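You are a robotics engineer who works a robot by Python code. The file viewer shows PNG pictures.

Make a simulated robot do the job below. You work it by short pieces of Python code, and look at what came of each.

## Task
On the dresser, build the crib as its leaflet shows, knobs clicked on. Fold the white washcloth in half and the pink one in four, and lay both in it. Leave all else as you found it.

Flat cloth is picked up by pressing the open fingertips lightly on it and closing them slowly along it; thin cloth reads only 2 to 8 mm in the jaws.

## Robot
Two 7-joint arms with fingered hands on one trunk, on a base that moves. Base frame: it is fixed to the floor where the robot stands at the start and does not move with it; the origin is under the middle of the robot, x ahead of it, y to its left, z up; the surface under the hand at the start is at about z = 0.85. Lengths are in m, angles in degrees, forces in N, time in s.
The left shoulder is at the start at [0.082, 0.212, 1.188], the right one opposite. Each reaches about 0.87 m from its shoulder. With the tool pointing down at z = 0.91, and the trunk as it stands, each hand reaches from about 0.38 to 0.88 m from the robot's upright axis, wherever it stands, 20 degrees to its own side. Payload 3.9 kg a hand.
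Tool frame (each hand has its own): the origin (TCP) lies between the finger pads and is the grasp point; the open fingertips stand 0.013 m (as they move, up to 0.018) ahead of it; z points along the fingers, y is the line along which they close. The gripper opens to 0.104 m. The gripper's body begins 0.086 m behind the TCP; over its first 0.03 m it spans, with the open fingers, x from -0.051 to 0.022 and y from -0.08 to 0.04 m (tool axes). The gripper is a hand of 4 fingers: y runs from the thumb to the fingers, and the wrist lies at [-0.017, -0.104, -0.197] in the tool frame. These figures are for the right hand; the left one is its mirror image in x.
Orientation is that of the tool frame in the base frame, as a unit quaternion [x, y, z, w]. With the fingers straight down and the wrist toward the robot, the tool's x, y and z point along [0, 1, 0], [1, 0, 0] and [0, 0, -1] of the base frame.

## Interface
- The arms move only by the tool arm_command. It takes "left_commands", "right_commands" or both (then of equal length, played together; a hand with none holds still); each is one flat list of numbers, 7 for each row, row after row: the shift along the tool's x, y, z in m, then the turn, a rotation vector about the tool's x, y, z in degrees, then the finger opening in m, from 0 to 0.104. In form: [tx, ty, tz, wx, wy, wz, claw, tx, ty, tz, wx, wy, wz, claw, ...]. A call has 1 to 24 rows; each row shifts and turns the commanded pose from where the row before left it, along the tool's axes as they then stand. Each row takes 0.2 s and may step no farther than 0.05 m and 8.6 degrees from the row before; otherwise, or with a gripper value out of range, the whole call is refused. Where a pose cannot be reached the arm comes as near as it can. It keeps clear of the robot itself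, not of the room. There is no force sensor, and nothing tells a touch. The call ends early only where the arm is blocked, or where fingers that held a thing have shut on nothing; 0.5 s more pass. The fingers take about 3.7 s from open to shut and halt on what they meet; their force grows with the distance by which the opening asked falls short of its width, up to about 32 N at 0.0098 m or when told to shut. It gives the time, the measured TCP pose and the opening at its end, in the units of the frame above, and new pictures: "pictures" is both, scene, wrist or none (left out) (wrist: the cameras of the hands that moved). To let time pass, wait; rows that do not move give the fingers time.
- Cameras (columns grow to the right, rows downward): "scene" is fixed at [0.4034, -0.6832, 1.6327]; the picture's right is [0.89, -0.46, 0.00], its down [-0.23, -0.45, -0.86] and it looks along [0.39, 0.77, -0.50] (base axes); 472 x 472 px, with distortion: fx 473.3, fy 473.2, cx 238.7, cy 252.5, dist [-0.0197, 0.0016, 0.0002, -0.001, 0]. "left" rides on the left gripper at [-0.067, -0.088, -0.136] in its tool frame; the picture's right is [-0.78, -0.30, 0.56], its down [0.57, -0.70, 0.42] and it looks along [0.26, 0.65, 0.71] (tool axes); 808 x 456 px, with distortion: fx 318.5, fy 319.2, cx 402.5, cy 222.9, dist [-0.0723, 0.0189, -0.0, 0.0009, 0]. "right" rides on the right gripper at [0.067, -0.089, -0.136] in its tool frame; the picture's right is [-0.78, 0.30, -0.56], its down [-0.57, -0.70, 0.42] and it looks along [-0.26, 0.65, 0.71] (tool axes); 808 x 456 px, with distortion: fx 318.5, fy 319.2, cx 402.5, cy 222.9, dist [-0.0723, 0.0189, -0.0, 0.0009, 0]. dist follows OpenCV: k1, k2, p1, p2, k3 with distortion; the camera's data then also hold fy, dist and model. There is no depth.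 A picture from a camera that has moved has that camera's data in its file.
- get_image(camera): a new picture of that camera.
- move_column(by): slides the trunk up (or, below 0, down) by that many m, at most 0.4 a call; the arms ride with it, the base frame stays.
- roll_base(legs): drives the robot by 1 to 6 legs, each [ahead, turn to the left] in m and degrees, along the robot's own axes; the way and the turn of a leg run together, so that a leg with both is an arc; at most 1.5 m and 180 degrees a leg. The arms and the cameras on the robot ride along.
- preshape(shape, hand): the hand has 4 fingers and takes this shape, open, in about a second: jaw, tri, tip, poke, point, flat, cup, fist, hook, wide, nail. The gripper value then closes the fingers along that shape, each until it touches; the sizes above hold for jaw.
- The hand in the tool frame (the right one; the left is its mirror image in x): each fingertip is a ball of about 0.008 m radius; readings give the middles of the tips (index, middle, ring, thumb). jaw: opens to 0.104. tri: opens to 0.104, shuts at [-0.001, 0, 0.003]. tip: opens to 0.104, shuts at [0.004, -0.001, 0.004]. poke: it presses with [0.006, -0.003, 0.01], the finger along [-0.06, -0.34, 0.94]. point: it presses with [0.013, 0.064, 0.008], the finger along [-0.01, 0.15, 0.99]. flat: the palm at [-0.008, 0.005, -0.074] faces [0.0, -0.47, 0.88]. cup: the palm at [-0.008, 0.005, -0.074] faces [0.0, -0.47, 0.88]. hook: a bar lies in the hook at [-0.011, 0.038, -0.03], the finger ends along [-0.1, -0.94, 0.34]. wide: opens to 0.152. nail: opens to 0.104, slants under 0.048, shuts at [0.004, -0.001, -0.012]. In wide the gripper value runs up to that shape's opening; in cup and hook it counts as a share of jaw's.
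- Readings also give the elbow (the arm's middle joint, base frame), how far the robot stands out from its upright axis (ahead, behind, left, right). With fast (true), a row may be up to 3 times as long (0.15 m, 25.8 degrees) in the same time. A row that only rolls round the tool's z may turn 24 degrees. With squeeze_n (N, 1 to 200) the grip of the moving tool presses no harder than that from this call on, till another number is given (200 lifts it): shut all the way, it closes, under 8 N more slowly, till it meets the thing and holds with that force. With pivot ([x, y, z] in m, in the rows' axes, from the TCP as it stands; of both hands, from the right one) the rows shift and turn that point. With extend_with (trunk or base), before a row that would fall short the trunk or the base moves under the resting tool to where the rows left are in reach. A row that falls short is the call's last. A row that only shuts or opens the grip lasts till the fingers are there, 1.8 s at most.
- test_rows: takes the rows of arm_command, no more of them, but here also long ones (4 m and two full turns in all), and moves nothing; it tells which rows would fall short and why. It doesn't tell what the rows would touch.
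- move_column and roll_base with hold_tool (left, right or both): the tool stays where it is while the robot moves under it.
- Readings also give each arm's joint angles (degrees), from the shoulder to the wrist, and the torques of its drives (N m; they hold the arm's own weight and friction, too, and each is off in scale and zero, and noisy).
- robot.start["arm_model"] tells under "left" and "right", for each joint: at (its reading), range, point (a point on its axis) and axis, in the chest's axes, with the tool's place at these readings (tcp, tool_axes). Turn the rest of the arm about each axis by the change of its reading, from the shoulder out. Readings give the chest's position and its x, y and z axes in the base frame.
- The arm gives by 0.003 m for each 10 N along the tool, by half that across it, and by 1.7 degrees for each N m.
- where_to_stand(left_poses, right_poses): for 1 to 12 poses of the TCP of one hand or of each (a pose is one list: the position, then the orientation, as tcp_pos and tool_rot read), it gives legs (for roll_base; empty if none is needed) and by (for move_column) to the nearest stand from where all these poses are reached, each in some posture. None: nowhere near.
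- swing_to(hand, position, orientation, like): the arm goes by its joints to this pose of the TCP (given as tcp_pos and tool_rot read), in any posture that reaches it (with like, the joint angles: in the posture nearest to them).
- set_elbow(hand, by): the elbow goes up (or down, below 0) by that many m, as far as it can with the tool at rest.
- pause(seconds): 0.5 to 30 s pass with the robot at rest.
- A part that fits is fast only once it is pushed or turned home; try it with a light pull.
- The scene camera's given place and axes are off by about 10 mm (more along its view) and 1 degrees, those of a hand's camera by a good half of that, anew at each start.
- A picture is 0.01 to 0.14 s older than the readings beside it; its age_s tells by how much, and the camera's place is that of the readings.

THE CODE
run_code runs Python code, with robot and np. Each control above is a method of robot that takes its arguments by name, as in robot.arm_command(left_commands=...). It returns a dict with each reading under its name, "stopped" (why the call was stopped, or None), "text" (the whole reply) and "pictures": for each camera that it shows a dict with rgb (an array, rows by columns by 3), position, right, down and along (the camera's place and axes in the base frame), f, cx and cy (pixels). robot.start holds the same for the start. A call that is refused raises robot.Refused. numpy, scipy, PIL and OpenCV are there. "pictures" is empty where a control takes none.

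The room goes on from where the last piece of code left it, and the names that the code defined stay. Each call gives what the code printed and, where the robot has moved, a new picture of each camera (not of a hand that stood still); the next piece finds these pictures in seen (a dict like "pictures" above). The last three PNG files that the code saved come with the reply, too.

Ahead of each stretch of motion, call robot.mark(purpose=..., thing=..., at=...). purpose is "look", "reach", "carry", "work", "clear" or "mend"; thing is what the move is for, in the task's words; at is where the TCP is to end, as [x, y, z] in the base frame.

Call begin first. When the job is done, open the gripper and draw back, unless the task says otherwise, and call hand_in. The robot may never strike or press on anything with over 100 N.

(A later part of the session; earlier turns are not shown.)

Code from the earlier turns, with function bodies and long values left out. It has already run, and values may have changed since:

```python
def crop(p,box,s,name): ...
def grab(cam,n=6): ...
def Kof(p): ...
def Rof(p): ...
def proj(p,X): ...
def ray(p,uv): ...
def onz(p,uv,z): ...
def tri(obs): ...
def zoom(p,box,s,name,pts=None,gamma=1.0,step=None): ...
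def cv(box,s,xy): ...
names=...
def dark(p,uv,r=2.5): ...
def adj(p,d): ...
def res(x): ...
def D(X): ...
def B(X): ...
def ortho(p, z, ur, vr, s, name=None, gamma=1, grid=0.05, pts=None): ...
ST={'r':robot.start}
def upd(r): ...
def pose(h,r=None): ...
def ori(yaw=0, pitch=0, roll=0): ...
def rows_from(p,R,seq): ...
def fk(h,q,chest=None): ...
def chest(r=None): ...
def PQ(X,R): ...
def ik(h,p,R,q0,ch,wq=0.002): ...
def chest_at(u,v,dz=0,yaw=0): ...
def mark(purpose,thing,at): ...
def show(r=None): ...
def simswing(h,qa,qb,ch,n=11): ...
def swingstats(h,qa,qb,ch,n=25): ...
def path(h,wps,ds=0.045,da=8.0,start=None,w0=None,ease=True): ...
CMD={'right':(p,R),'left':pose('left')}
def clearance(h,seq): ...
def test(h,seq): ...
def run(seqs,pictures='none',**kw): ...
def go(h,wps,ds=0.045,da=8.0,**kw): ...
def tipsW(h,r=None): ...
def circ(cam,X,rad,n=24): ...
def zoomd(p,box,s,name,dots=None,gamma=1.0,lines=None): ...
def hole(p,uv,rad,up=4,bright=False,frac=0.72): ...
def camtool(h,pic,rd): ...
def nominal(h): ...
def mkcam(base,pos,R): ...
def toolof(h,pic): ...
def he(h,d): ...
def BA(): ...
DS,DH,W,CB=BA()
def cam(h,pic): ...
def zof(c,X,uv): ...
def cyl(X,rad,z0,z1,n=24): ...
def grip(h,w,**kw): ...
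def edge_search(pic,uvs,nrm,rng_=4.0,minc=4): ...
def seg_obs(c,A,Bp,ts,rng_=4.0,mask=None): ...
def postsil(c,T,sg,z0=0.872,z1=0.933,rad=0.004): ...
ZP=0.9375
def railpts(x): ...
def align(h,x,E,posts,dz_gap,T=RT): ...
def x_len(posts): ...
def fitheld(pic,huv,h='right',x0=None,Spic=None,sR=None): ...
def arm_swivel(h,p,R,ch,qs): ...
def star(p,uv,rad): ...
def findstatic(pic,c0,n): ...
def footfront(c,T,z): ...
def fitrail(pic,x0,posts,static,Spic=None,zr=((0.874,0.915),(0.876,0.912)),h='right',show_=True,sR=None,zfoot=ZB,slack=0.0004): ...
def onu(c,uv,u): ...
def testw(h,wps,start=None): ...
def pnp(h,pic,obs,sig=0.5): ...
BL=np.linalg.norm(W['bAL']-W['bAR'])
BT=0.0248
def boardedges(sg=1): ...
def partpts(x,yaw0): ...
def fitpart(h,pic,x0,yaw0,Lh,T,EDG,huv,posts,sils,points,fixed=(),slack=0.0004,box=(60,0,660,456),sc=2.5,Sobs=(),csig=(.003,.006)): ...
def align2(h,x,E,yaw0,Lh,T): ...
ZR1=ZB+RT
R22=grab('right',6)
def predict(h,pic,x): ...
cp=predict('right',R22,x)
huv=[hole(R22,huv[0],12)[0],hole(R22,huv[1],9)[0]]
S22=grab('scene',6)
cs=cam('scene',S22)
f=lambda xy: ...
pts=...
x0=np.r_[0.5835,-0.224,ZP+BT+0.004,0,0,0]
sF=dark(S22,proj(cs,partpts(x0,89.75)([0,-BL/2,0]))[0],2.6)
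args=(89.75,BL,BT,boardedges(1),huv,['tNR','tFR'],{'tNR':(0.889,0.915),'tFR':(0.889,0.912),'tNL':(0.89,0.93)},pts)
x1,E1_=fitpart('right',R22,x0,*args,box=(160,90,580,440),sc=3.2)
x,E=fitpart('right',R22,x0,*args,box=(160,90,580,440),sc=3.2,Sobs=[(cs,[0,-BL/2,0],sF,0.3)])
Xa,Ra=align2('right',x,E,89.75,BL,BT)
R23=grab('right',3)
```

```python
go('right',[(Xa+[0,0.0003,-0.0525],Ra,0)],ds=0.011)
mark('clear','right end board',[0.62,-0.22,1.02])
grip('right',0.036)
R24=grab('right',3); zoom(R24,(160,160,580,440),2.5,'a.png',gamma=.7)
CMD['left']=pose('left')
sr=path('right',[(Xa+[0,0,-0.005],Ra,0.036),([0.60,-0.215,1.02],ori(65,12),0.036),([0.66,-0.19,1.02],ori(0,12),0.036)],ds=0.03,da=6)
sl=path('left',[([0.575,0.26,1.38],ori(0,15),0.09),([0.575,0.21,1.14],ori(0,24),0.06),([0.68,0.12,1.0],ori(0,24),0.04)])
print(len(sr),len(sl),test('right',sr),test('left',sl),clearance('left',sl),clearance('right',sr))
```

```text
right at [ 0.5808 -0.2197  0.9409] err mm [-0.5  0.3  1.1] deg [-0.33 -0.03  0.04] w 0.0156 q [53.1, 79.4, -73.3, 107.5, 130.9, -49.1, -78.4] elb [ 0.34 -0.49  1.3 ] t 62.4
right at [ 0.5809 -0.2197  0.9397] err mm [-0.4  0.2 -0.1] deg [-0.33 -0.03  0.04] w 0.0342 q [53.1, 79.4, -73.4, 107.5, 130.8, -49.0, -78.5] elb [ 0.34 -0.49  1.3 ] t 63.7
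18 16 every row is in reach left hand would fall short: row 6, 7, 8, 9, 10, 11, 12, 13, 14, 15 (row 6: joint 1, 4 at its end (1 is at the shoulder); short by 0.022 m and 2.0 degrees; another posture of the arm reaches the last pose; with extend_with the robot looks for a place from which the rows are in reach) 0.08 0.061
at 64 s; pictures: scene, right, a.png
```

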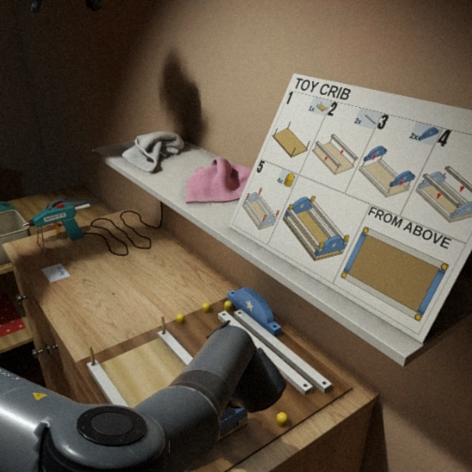

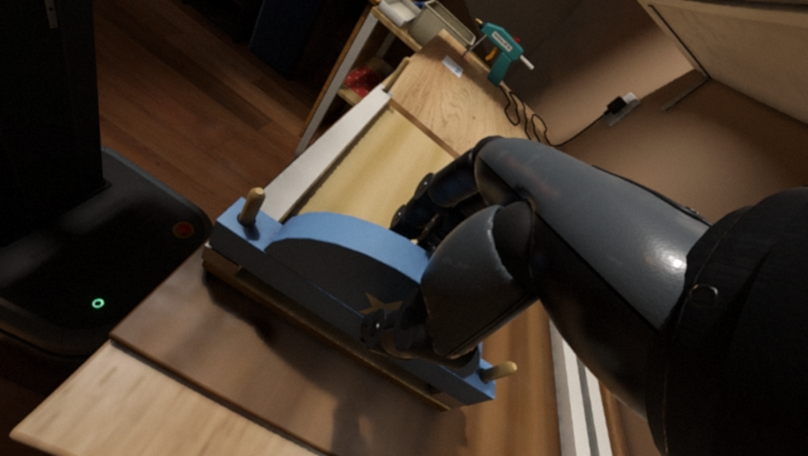

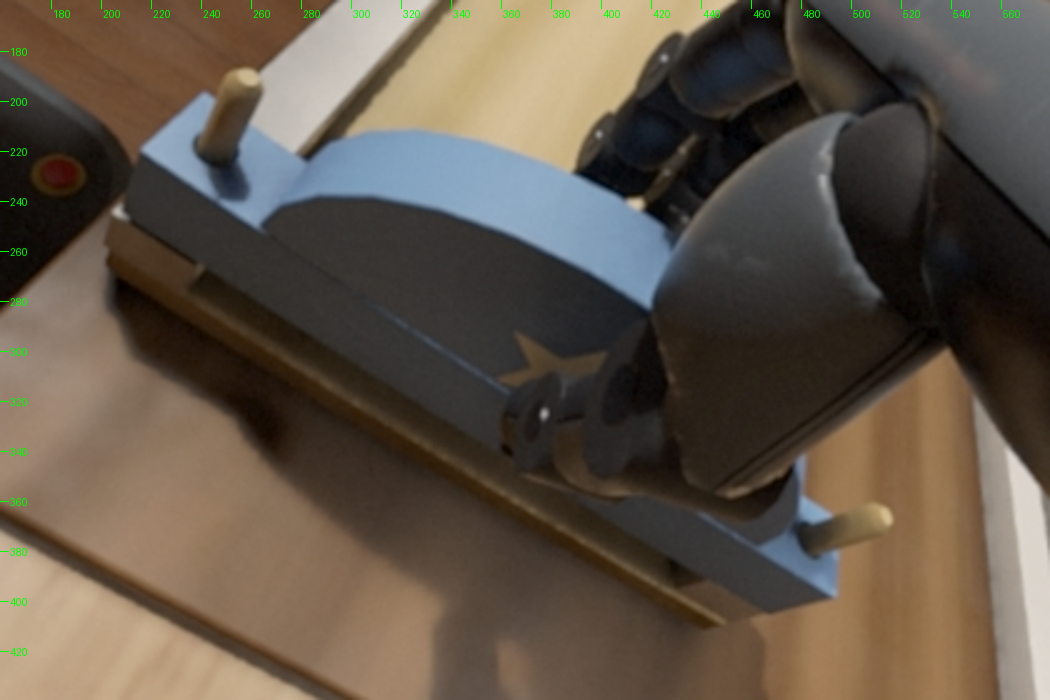

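```python
ch=chest(); qL=np.array(ST['r']['left_joint angles'])
for X,R in (([0.66,0.14,1.0],ori(0,22)),([0.62,0.16,1.02],ori(0,15)),([0.62,0.2,1.0],ori(0,10))):
    q,e=ik('left',B(X),R,np.array([25,45,-60,120,-10,-70,80.]),ch); c_,dev,sink,P=swingstats('left',qL,q,ch); print(X,q.round(0),round(e,2),round(c_,3),round(dev,3),round(sink,3),P[::4].round(2).tolist())
for wp in ([([0.615,0.24,1.40],ori(0,3),0.06),([0.615,0.17,1.16],ori(0,8),0.04),([0.68,0.12,1.0],ori(0,22),0.04)],
           [([0.62,0.2,1.40],ori(-10,3),0.06),([0.62,0.12,1.16],ori(-15,8),0.04),([0.68,0.10,1.0],ori(-5,22),0.04)]):
    sl=path('left',wp); print(len(sl),test('left',sl),clearance('left',sl))
```

```text
[0.66, 0.14, 1.0] [ 19.  58. -55. 126. -12. -64.  82.] 0.0 0.0 0.171 0.0 [[0.64, 0.3, 1.59], [0.73, 0.31, 1.47], [0.79, 0.3, 1.35], [0.81, 0.28, 1.22], [0.78, 0.23, 1.11], [0.73, 0.18, 1.03], [0.66, 0.14, 1.0]]
[0.62, 0.16, 1.02] [ 16.  66. -49. 137.   1. -69.  78.] 0.0 0.0 0.162 0.0 [[0.64, 0.3, 1.59], [0.72, 0.31, 1.47], [0.77, 0.3, 1.34], [0.77, 0.28, 1.21], [0.74, 0.24, 1.11], [0.69, 0.2, 1.04], [0.62, 0.16, 1.02]]
[0.62, 0.2, 1.0] [ 15.  74. -47. 135.   9. -61.  78.] 0.0 0.0 0.16 0.0 [[0.64, 0.3, 1.59], [0.72, 0.31, 1.47], [0.77, 0.31, 1.34], [0.77, 0.3, 1.22], [0.75, 0.28, 1.11], [0.69, 0.24, 1.04], [0.62, 0.2, 1.0]]
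14 every row is in reach 0.036
15 left hand would fall short: row 10, 11 (row 10: joint 3, 4 at its end (1 is at the shoulder); short by 0.031 m and 1.0 degrees; another posture of the arm reaches the last pose; with extend_with the robot looks for a place from which the rows are in reach) 0.02
at 64 s; pictures: scene
```

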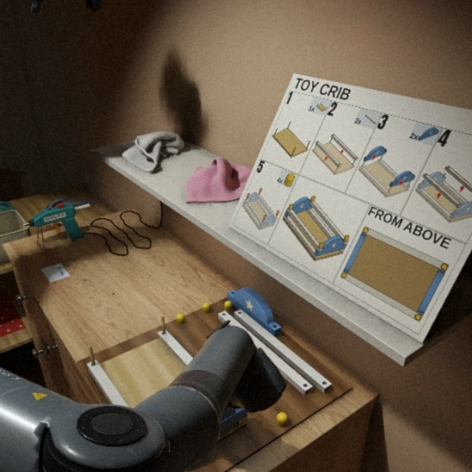

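```python
sl=path('left',[([0.615,0.24,1.40],ori(0,3),0.06),([0.615,0.17,1.16],ori(0,8),0.04),([0.68,0.12,1.0],ori(0,22),0.04)],ds=0.036)
print(len(sl),test('left',sl))
mark('reach','left end board',[0.91,0.032,0.912])
run({'right':sr,'left':sl})
```

```text
18 every row is in reach
right at [ 0.6595 -0.1898  1.0198] err mm [-0.5  0.2 -0.2] deg [0.13 0.01 0.25] w 0.0345 q [32.5, 72.1, -59.8, 130.6, 11.7, -63.5, 82.5] elb [ 0.32 -0.49  1.23] t 70.9
left at [0.68   0.1187 1.0008] err mm [ 0.  -1.3  0.8] deg [ 0.05 -0.19  0.14] w 0.0399 q [12.5, 40.9, -44.3, 120.4, -14.2, -65.2, 65.4] elb [0.27 0.38 1.08] t 70.9
at 71 s; pictures: scene, right, left
```

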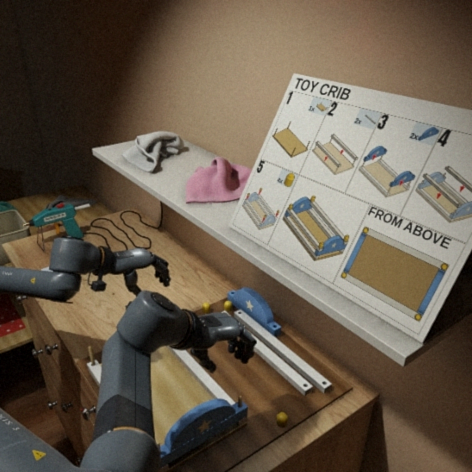

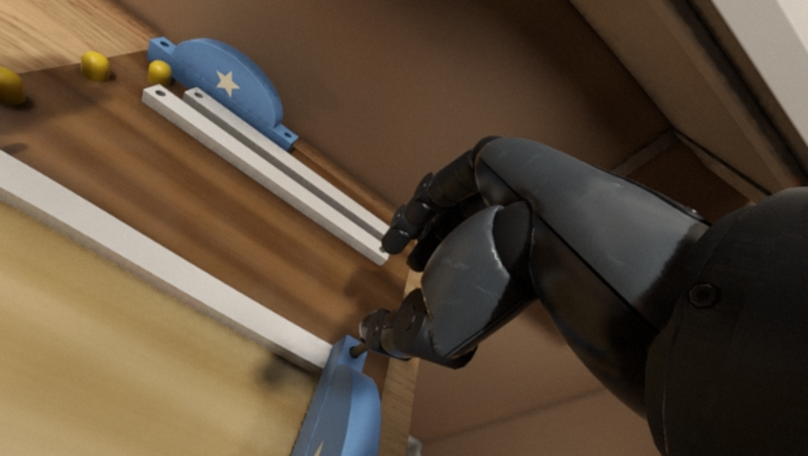

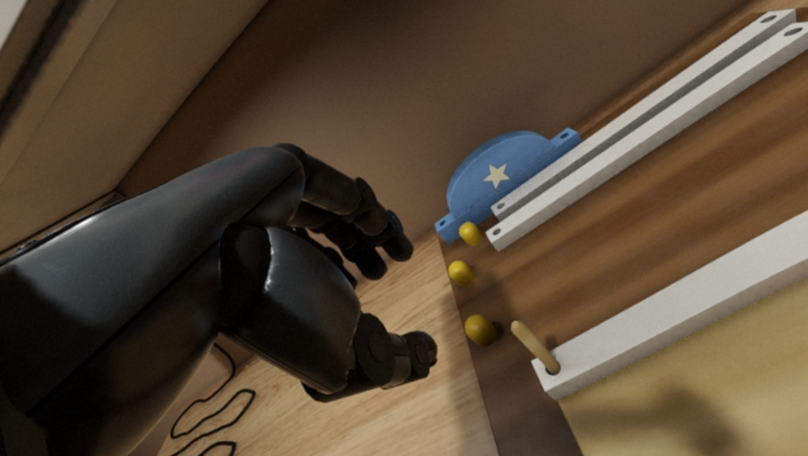

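```python
L3=grab('left',4); S25=grab('scene',6); c=cam('left',L3)
ob={n:findstatic(L3,c,n) for n in ('r4L','bAL','bAR','sA')}; ob['r4R']=hole(L3,(768,18),9)[0]
print({n:(ob[n]-proj(c,W[n])[0]).round(1) for n in ob})
off,cc_=pnp('left',L3,ob)
GA=np.array([0.91,0.0361-0.004,0.912])
seq=path('left',[([0.80,0.06,0.96],ori(0,24),0.04),(GA-off+[-0.029,0,0.034],ori(-0.2,24),0.04),(GA-off+[-0.001,0,0.025],ori(-0.2,20),0.036)],ds=0.04)
print(test('left',seq),clearance('left',seq)); run({'left':seq})
L4=grab('left',4); c=cam('left',L4); S26=grab('scene',4)
zoomd(c,(0,0,808,456),1.8,'a.png',dots=proj(c,[W[n] for n in names if n in('r4L','bAL','bAR','sA','r3L','k3')]+sum([circ(c,X,0.008) for X in tipsW('left')],[])),gamma=.7)
```

```text
{'r4L': array([0.3, 5.4]), 'bAL': array([ 7.6, 10. ]), 'bAR': array([4. , 5.9]), 'sA': array([-2.2, -5.5]), 'r4R': array([-2.4, -8.6])}
true-told at TCP (dresser mm) [ 3.7 -0.6  1.1] deg [ 2.01 -1.2  -1.07] res [ 2.7 -1.7 -4.4 -4.2 -3.3 -4.9  3.9  9.1  0.7  1.1]
every row is in reach 0.06
left at [0.906  0.0319 0.9397] err mm [ 0.7 -0.8  3.8] deg [ 0.04 -0.29 -0.02] w 0.0372 q [50.0, 11.9, -50.8, 48.5, -6.0, -40.1, 68.5] elb [0.44 0.21 1.13] t 72.8
at 73 s; pictures: scene, left, a.png
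```

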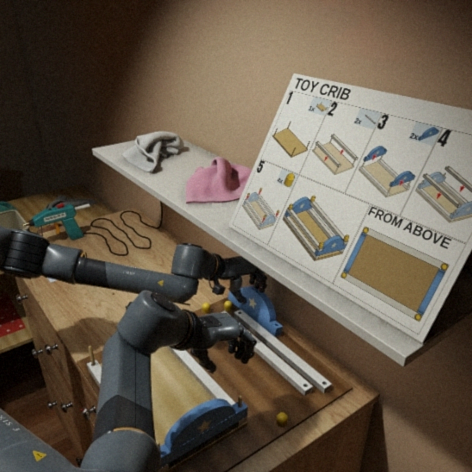

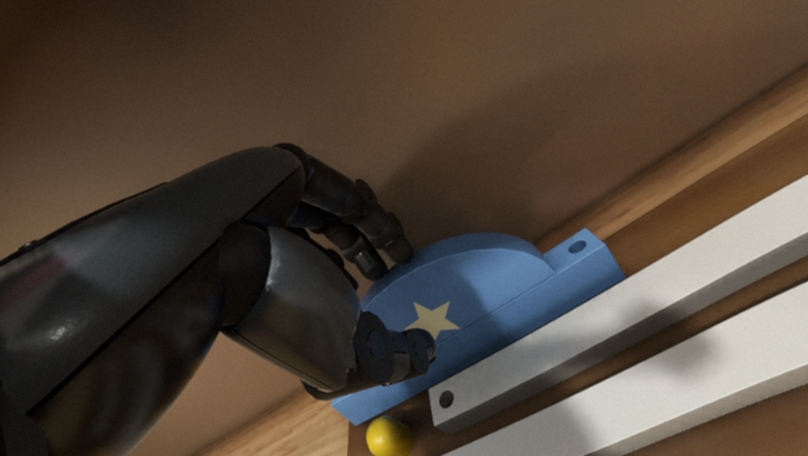

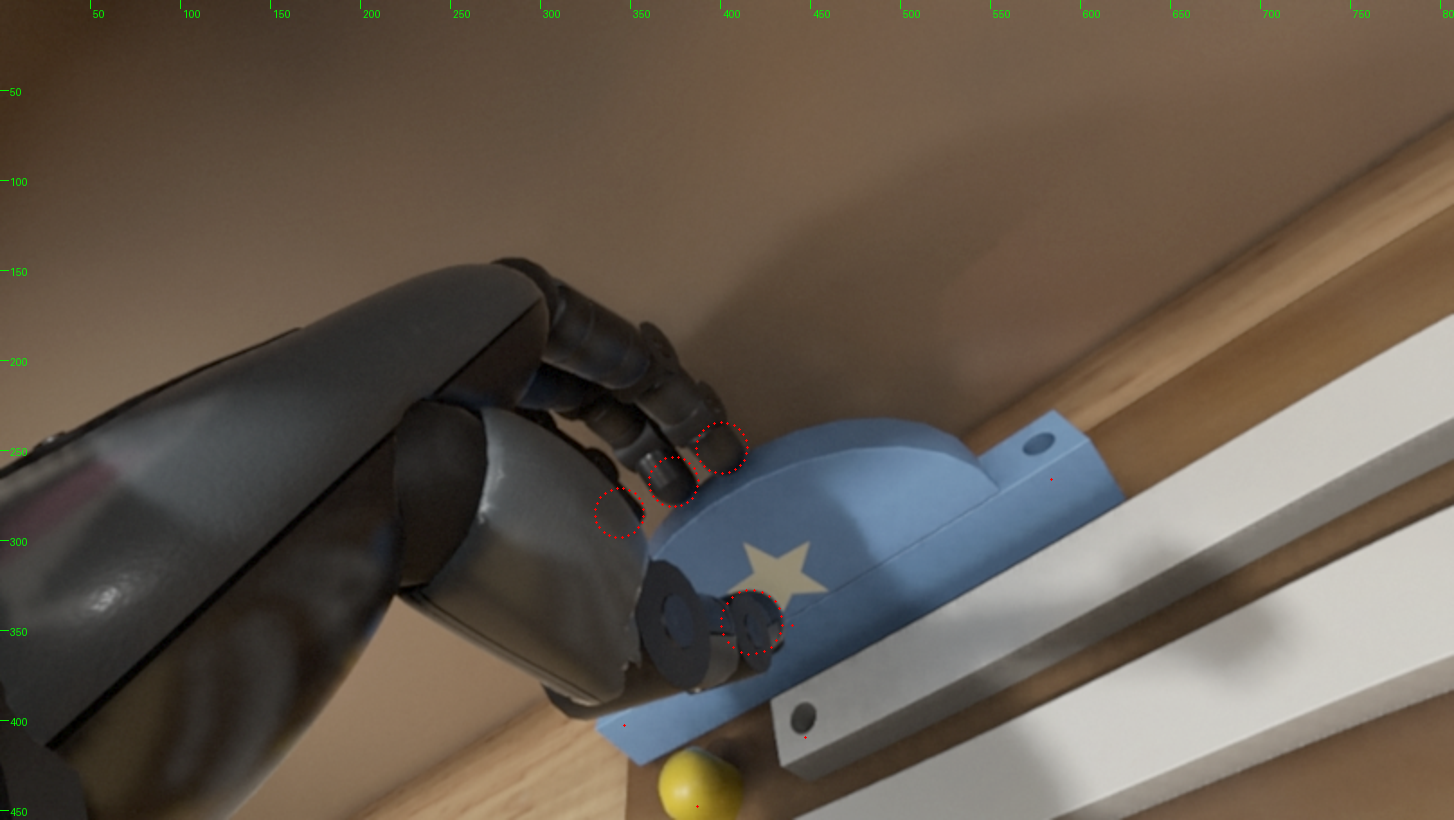

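```python
S26=grab('scene',8); R26=grab('right',6); L4=grab('left',6); RDL4=ST['r']
cs=cam('scene',S26); cr=cam('right',R26)
zoomd(S26,(195,240,305,350),10,'a.png',dots=proj(cs,sum([circ(cs,X,0.008) for X in tipsW('left')],[])+[W[n] for n in('bAL','bAR','sA')]),gamma=.6)
zoomd(R26,(120,0,330,170),6,'b.png',dots=proj(cr,sum([circ(cr,X,0.008) for X in tipsW('left')],[])+[W[n] for n in('bAL','bAR','sA','r4L')]),gamma=.6)
zoomd(L3,(420,0,808,400),3.3,'c.png',dots=proj(cam('left',L3),[W[n] for n in('bAL','bAR','sA','r4L','r4R','k1','k2','k3','tFL')]),gamma=.7)
print(ST['r']['left_fingertips'])
```

```text
[[-0.0097, 0.0264, 0.0037], [0.0109, 0.0269, 0.0043], [0.0314, 0.026, -0.0001], [0.0005, -0.0267, 0.0043]]
at 73 s; pictures: a.png, b.png, c.png
```

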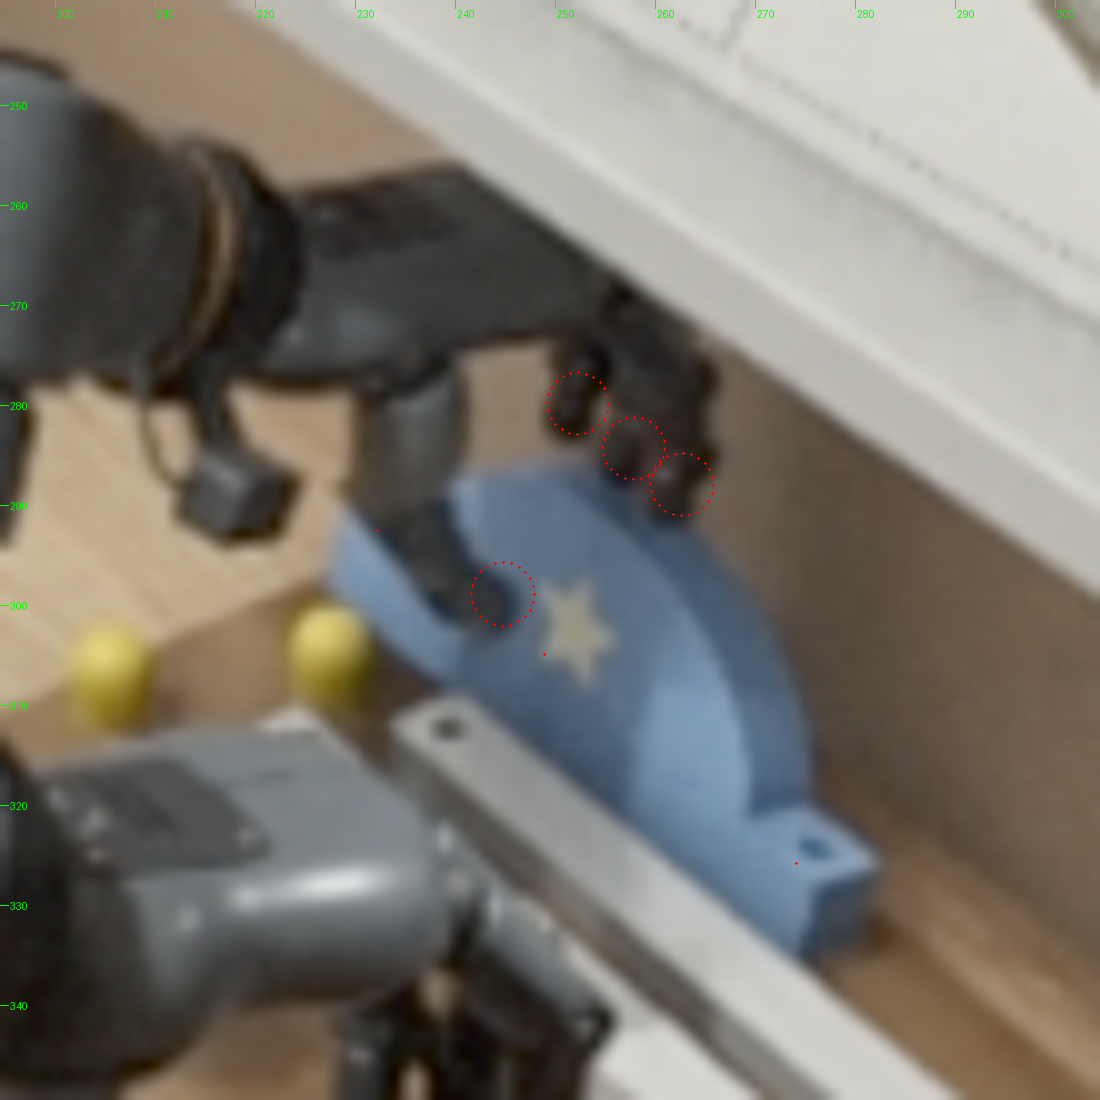

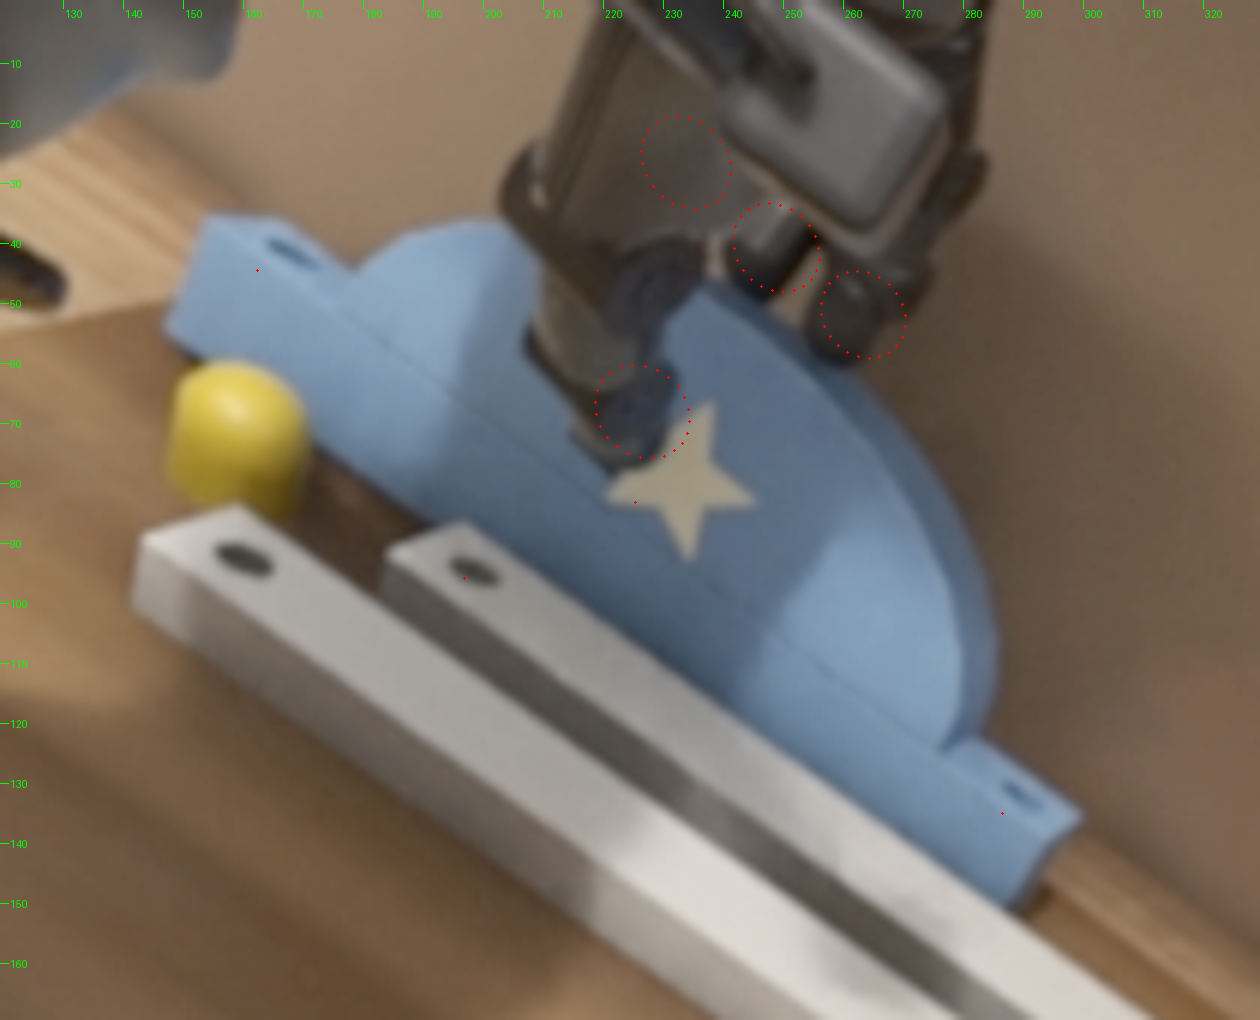

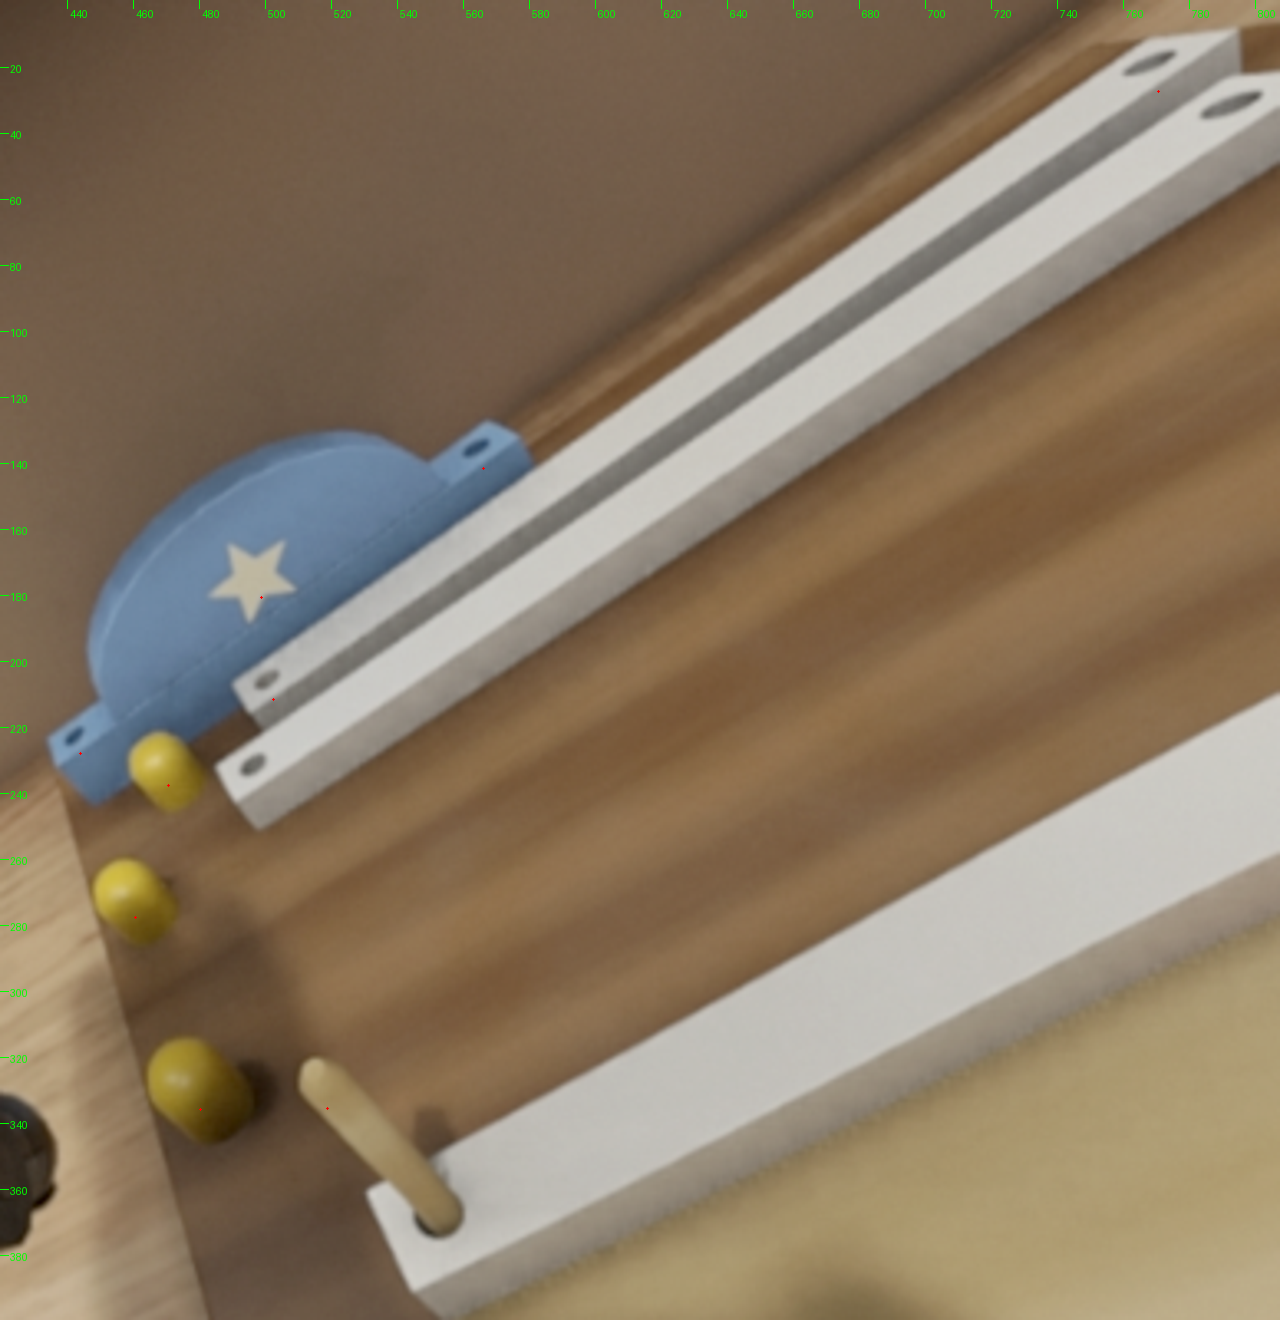

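```python
f=lambda xy:cv((420,0),3.3,xy)
ob={'bAL':dark(L3,f((74,737)),2.6),'bAR':dark(L3,f((476,448)),3),'r4L':dark(L3,f((266,680)),3.5),'r4R':f((1150,64)),'sA':star(L3,f((253,580)),18)}
W['pFL']=np.r_[W['tFL'][:2],ZP]; ob['pFL']=f((315,1064)); W['hFL']=np.r_[W['tFL'][:2],ZR1]; ob['hFL']=f((438,1215))
offL,cc_=pnp('left',L3,ob)
print('r3',D(onz(cc_,dark(L3,f((253,765)),3.5),.8717)).round(4),D(onz(cc_,f((1231,105)),.8717)).round(4))
off4,_=pnp('left',L4,{'r4L':hole(L4,(446,399),11)[0]})
cr2=pnp('right',R26,{'r4L':cv((120,0),6,(474,572))})[1]
for i,(s,r_) in {0:((678,490),(847,320)),1:((630,447),(768,255))}.items():
    X,e=tri([(cs,cv((195,240),10,s)),(cr2,cv((120,0),6,r_))]); print(i,(D(X-tipsW('left')[i])*1000).round(1),e)
```

```text
true-told at TCP (dresser mm) [-2.3  1.6 -7. ] deg [ 0.05 -0.02 -0.13] res [-0.3  0.   0.   0.2  0.2 -0.2  0.2  0.4 -0.2 -0.3 -1.   1.2  1.2 -1.4]
r3 [0.843  0.0728 0.8717] [ 0.8415 -0.2359  0.8717]
true-told at TCP (dresser mm) [-4.3  1.6 -2. ] deg [0.02 0.18 0.11] res [0.  0.1]
true-told at TCP (dresser mm) [-0.9  0.4 -1. ] deg [-0.01  0.11  0.06] res [-0.  0.]
0 [ 3.3  5.3 -6.5] [array([0. , 0.2]), array([-0. , -0.4])]
1 [ 2.7  4.3 -4.7] [array([0.1, 0.5]), array([-0.2, -1.3])]
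at 73 s; pictures: none, as the robot has not moved
```

```python
offL=np.array([-0.0025,0.0016,-0.006])
mark('mend','left end board',GA-offL+[0,0,0.03])
go('left',[([0.902,0.0315,0.943],ori(-0.2,20),0.036),([0.901,0.031,0.951],ori(-0.2,21),0.036)],ds=0.004)
L5=grab('left',3); S27=grab('scene',4); R27=grab('right',3)
zoomd(R27,(120,0,330,170),5,'b.png',dots=proj(cr2,[W[n] for n in('bAL','bAR','sA','r4L')]),gamma=.6)
zoomd(L5,(300,150,808,456),2.6,'a.png',dots=proj(cam('left',L5),[W[n]-B(offL) for n in('bAL','bAR','sA','r4L')]),gamma=.6)
```

```text
left at [0.9012 0.0301 0.9513] err mm [ 0.2 -0.9  0.3] deg [ 0.07  0.14 -0.01] w 0.036 q [48.8, 13.2, -50.1, 53.1, -6.4, -42.8, 67.8] elb [0.43 0.22 1.13] t 74.3
at 74 s; pictures: scene, left, b.png, a.png
```

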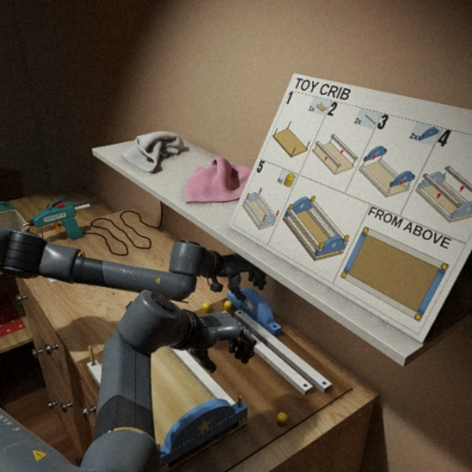

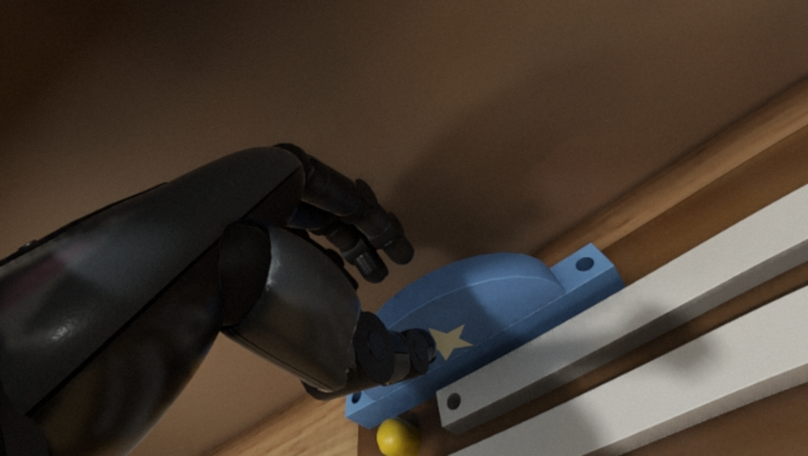

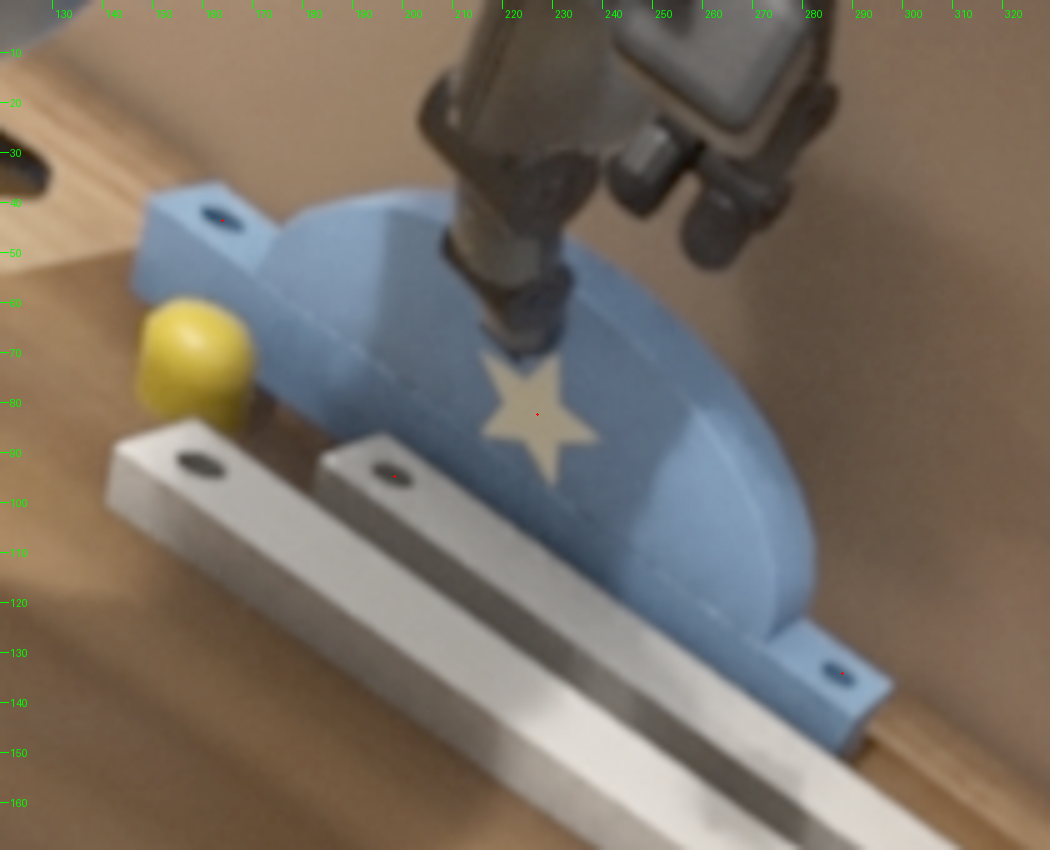

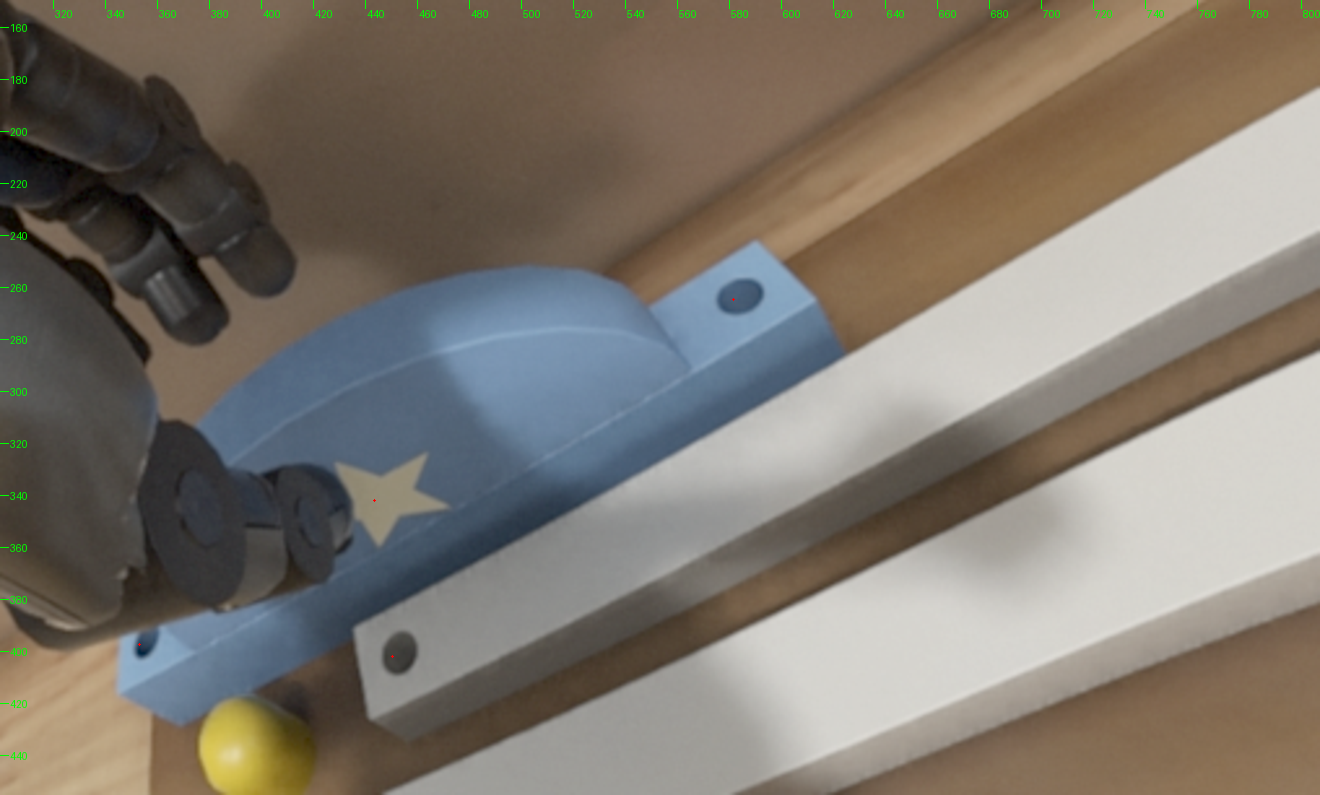

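```python
f=lambda xy:cv((300,150),2.6,xy)
offL,_=pnp('left',L5,{'bAR':hole(L5,f((740,296)),12)[0],'r4L':hole(L5,f((400,652)),11)[0],'bAL':f((146,641))})
G=GA-offL; print(G)
mark('reach','left end board',G)
go('left',[(G+[0,0.0008,0.028],ori(-0.2,20),0.034),(G+[0,0.0008,0.013],ori(-0.2,15),0.033),(G+[0,0.0008,0],ori(-0.2,12),0.033)],ds=0.012,da=4)
r=grip('left',0.0,squeeze_n=18); print(r['left_fingertips'])
L6=grab('left',3)
```

```text
true-told at TCP (dresser mm) [-2.7  3.  -4.9] deg [0.04 0.22 0.13] res [ 0.   0.1 -0.  -0.1  0.1  0.1]
[0.91268332 0.02907968 0.91687419]
left at [0.9124 0.0286 0.917 ] err mm [-0.3 -1.3  0.1] deg [ 0.08 -0.23 -0.04] w 0.0336 q [57.1, 5.7, -50.4, 33.7, 7.8, -38.3, 58.4] elb [0.45 0.17 1.16] t 76.0
left at [0.9122 0.0291 0.917 ] err mm [-0.5 -0.8  0.1] deg [ 0.1  -0.07 -0.04] w 0.0171 q [57.1, 5.7, -50.4, 33.7, 7.9, -38.3, 58.3] elb [0.45 0.17 1.16] t 77.5
[[-0.0077, 0.0154, 0.0039], [0.011, 0.016, 0.0038], [0.0309, 0.0158, 0.0012], [0.0, -0.0182, 0.0029]]
at 77 s; pictures: scene, left
```

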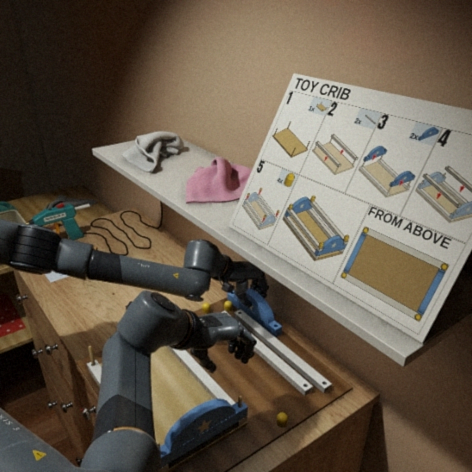

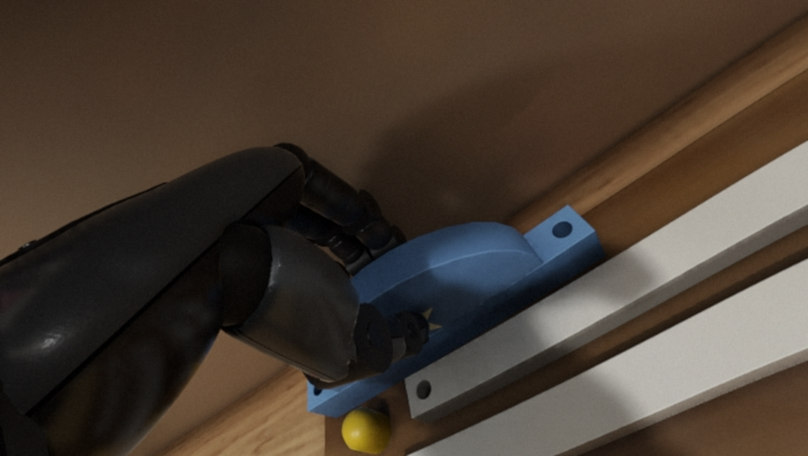

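```python
mark('carry','left end board',[0.583,0.082,0.945])
seq=path('left',[(G+[-0.001,0,0.03],ori(-0.2,12),0),([0.87,0.034,0.957],ori(0,14),0),([0.79,0.045,0.965],ori(-2,14),0),([0.725,0.06,1.012],ori(-15,12),0),([0.635,0.078,1.02],ori(-60,10),0),([0.5833,0.0815,1.008],ori(-90.25,9),0)],ds=0.035,da=7)
print(len(seq),test('left',seq),clearance('left',seq))
run({'left':seq})
L7=grab('left',6); S28=grab('scene',6); c=cam('left',L7)
zoomd(c,(240,80,680,456),3,'a.png',dots=proj(c,[np.r_[W[n][:2],z]-B(offL) for n in ('tNR','tFR','tNL','tFL') for z in (ZR1,ZP)]),gamma=.7)
```

```text
18 every row is in reach 0.022
left at [0.5826 0.0809 1.0082] err mm [-0.7 -0.6  0.2] deg [-0.08  0.21  0.01] w 0.0165 q [31.1, 62.2, -38.8, 120.7, 97.8, -59.2, -43.1] elb [0.33 0.45 1.2 ] t 82.0
at 82 s; pictures: scene, left, a.png
```

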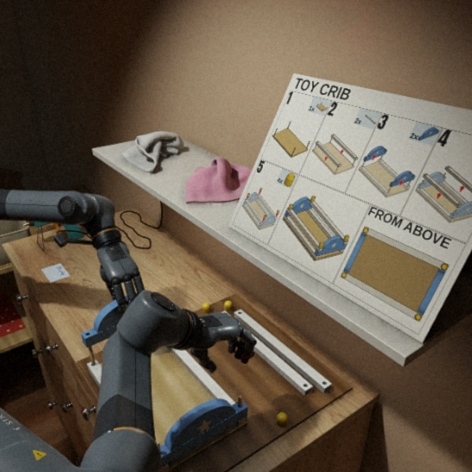

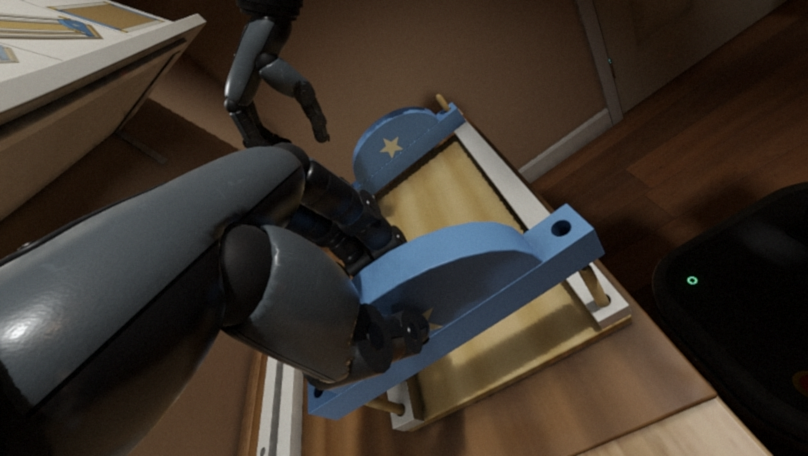

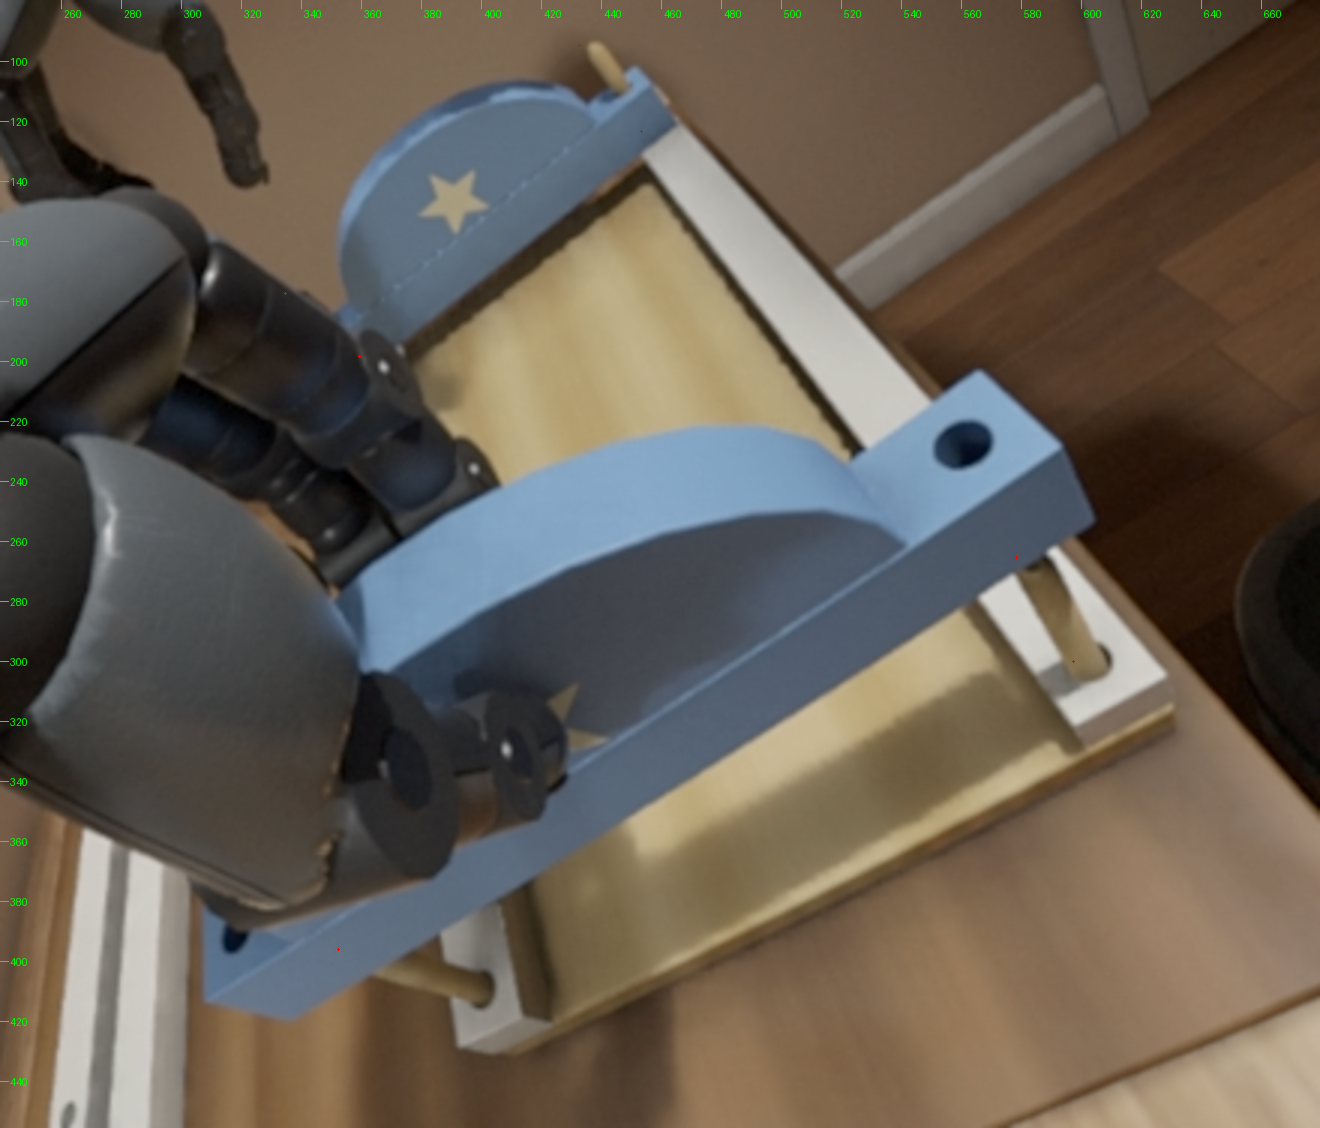

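```python
def shifted(pic,off):
    q=dict(pic); q['position']=pic['position']+B(off); return q
f=lambda xy:cv((240,80),3,xy)
L7s=shifted(L7,offL)
huvL=[None,hole(L7,f((963,444)),12)[0]]
SB=B([0.5835,-0.224+0.011,ZR1+0.041])
pts=[('tNR',f((595,45)),0.7),(SB,star(L7,f((453,201)),16),0.8),('r4R',f((68,1114)),0.8),(np.r_[W['tNL'][:2],ZR1],f((1093,662)),1.5),(np.r_[W['tFL'][:2],ZR1],f((481,989)),1.2),
    ]
EDL=boardedges(-1)
x0=np.r_[0.585,0.0845,0.972,np.radians([0,0,0])]
# corner of the far lug as a stand-in for its hidden hole
def fitL(pic,x0,pts,sils,Sobs=()):
    c=cam('left',pic)
    return fitpart('left',pic,x0,-90.25,BL,BT,EDL,huvL,['tFL','tNL'],sils,pts,box=(240,80,680,456),sc=3,Sobs=list(Sobs),csig=(.004,.006))
cs=cam('scene',S28)
zoomd(S28,(70,280,150,380),10,'c.png',dots=proj(cs,[partpts(x0,-90.25)([0,s*BL/2,0]) for s in (1,-1)]+[W['tNL']]),gamma=.6)
x,E=fitL(L7s,x0,pts,{'tNL':(0.889,0.925),'tFL':(0.889,0.918),'tNR':(0.915,0.932)})
```

```text
cost 273.6 n 108 camcorr [ 2.1 -1.2  0.8] [-0.2   0.07  0.35] part rot [0.48 0.64 2.29] postshift [ 0.  -0.   0.5 -0. ] sd [0.8 0.7 1.4]
pts [[-1.1, -0.3], [0.6, 0.2], [19.9, -191.6], [-1.1, 1.2], [-0.2, -0.1]]
hole-post mm tFL [ 0.28  2.85 10.42]
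hole-post mm tNL [-0.11 -4.14 12.38]
at 82 s; pictures: c.png, a.png, b.png
```

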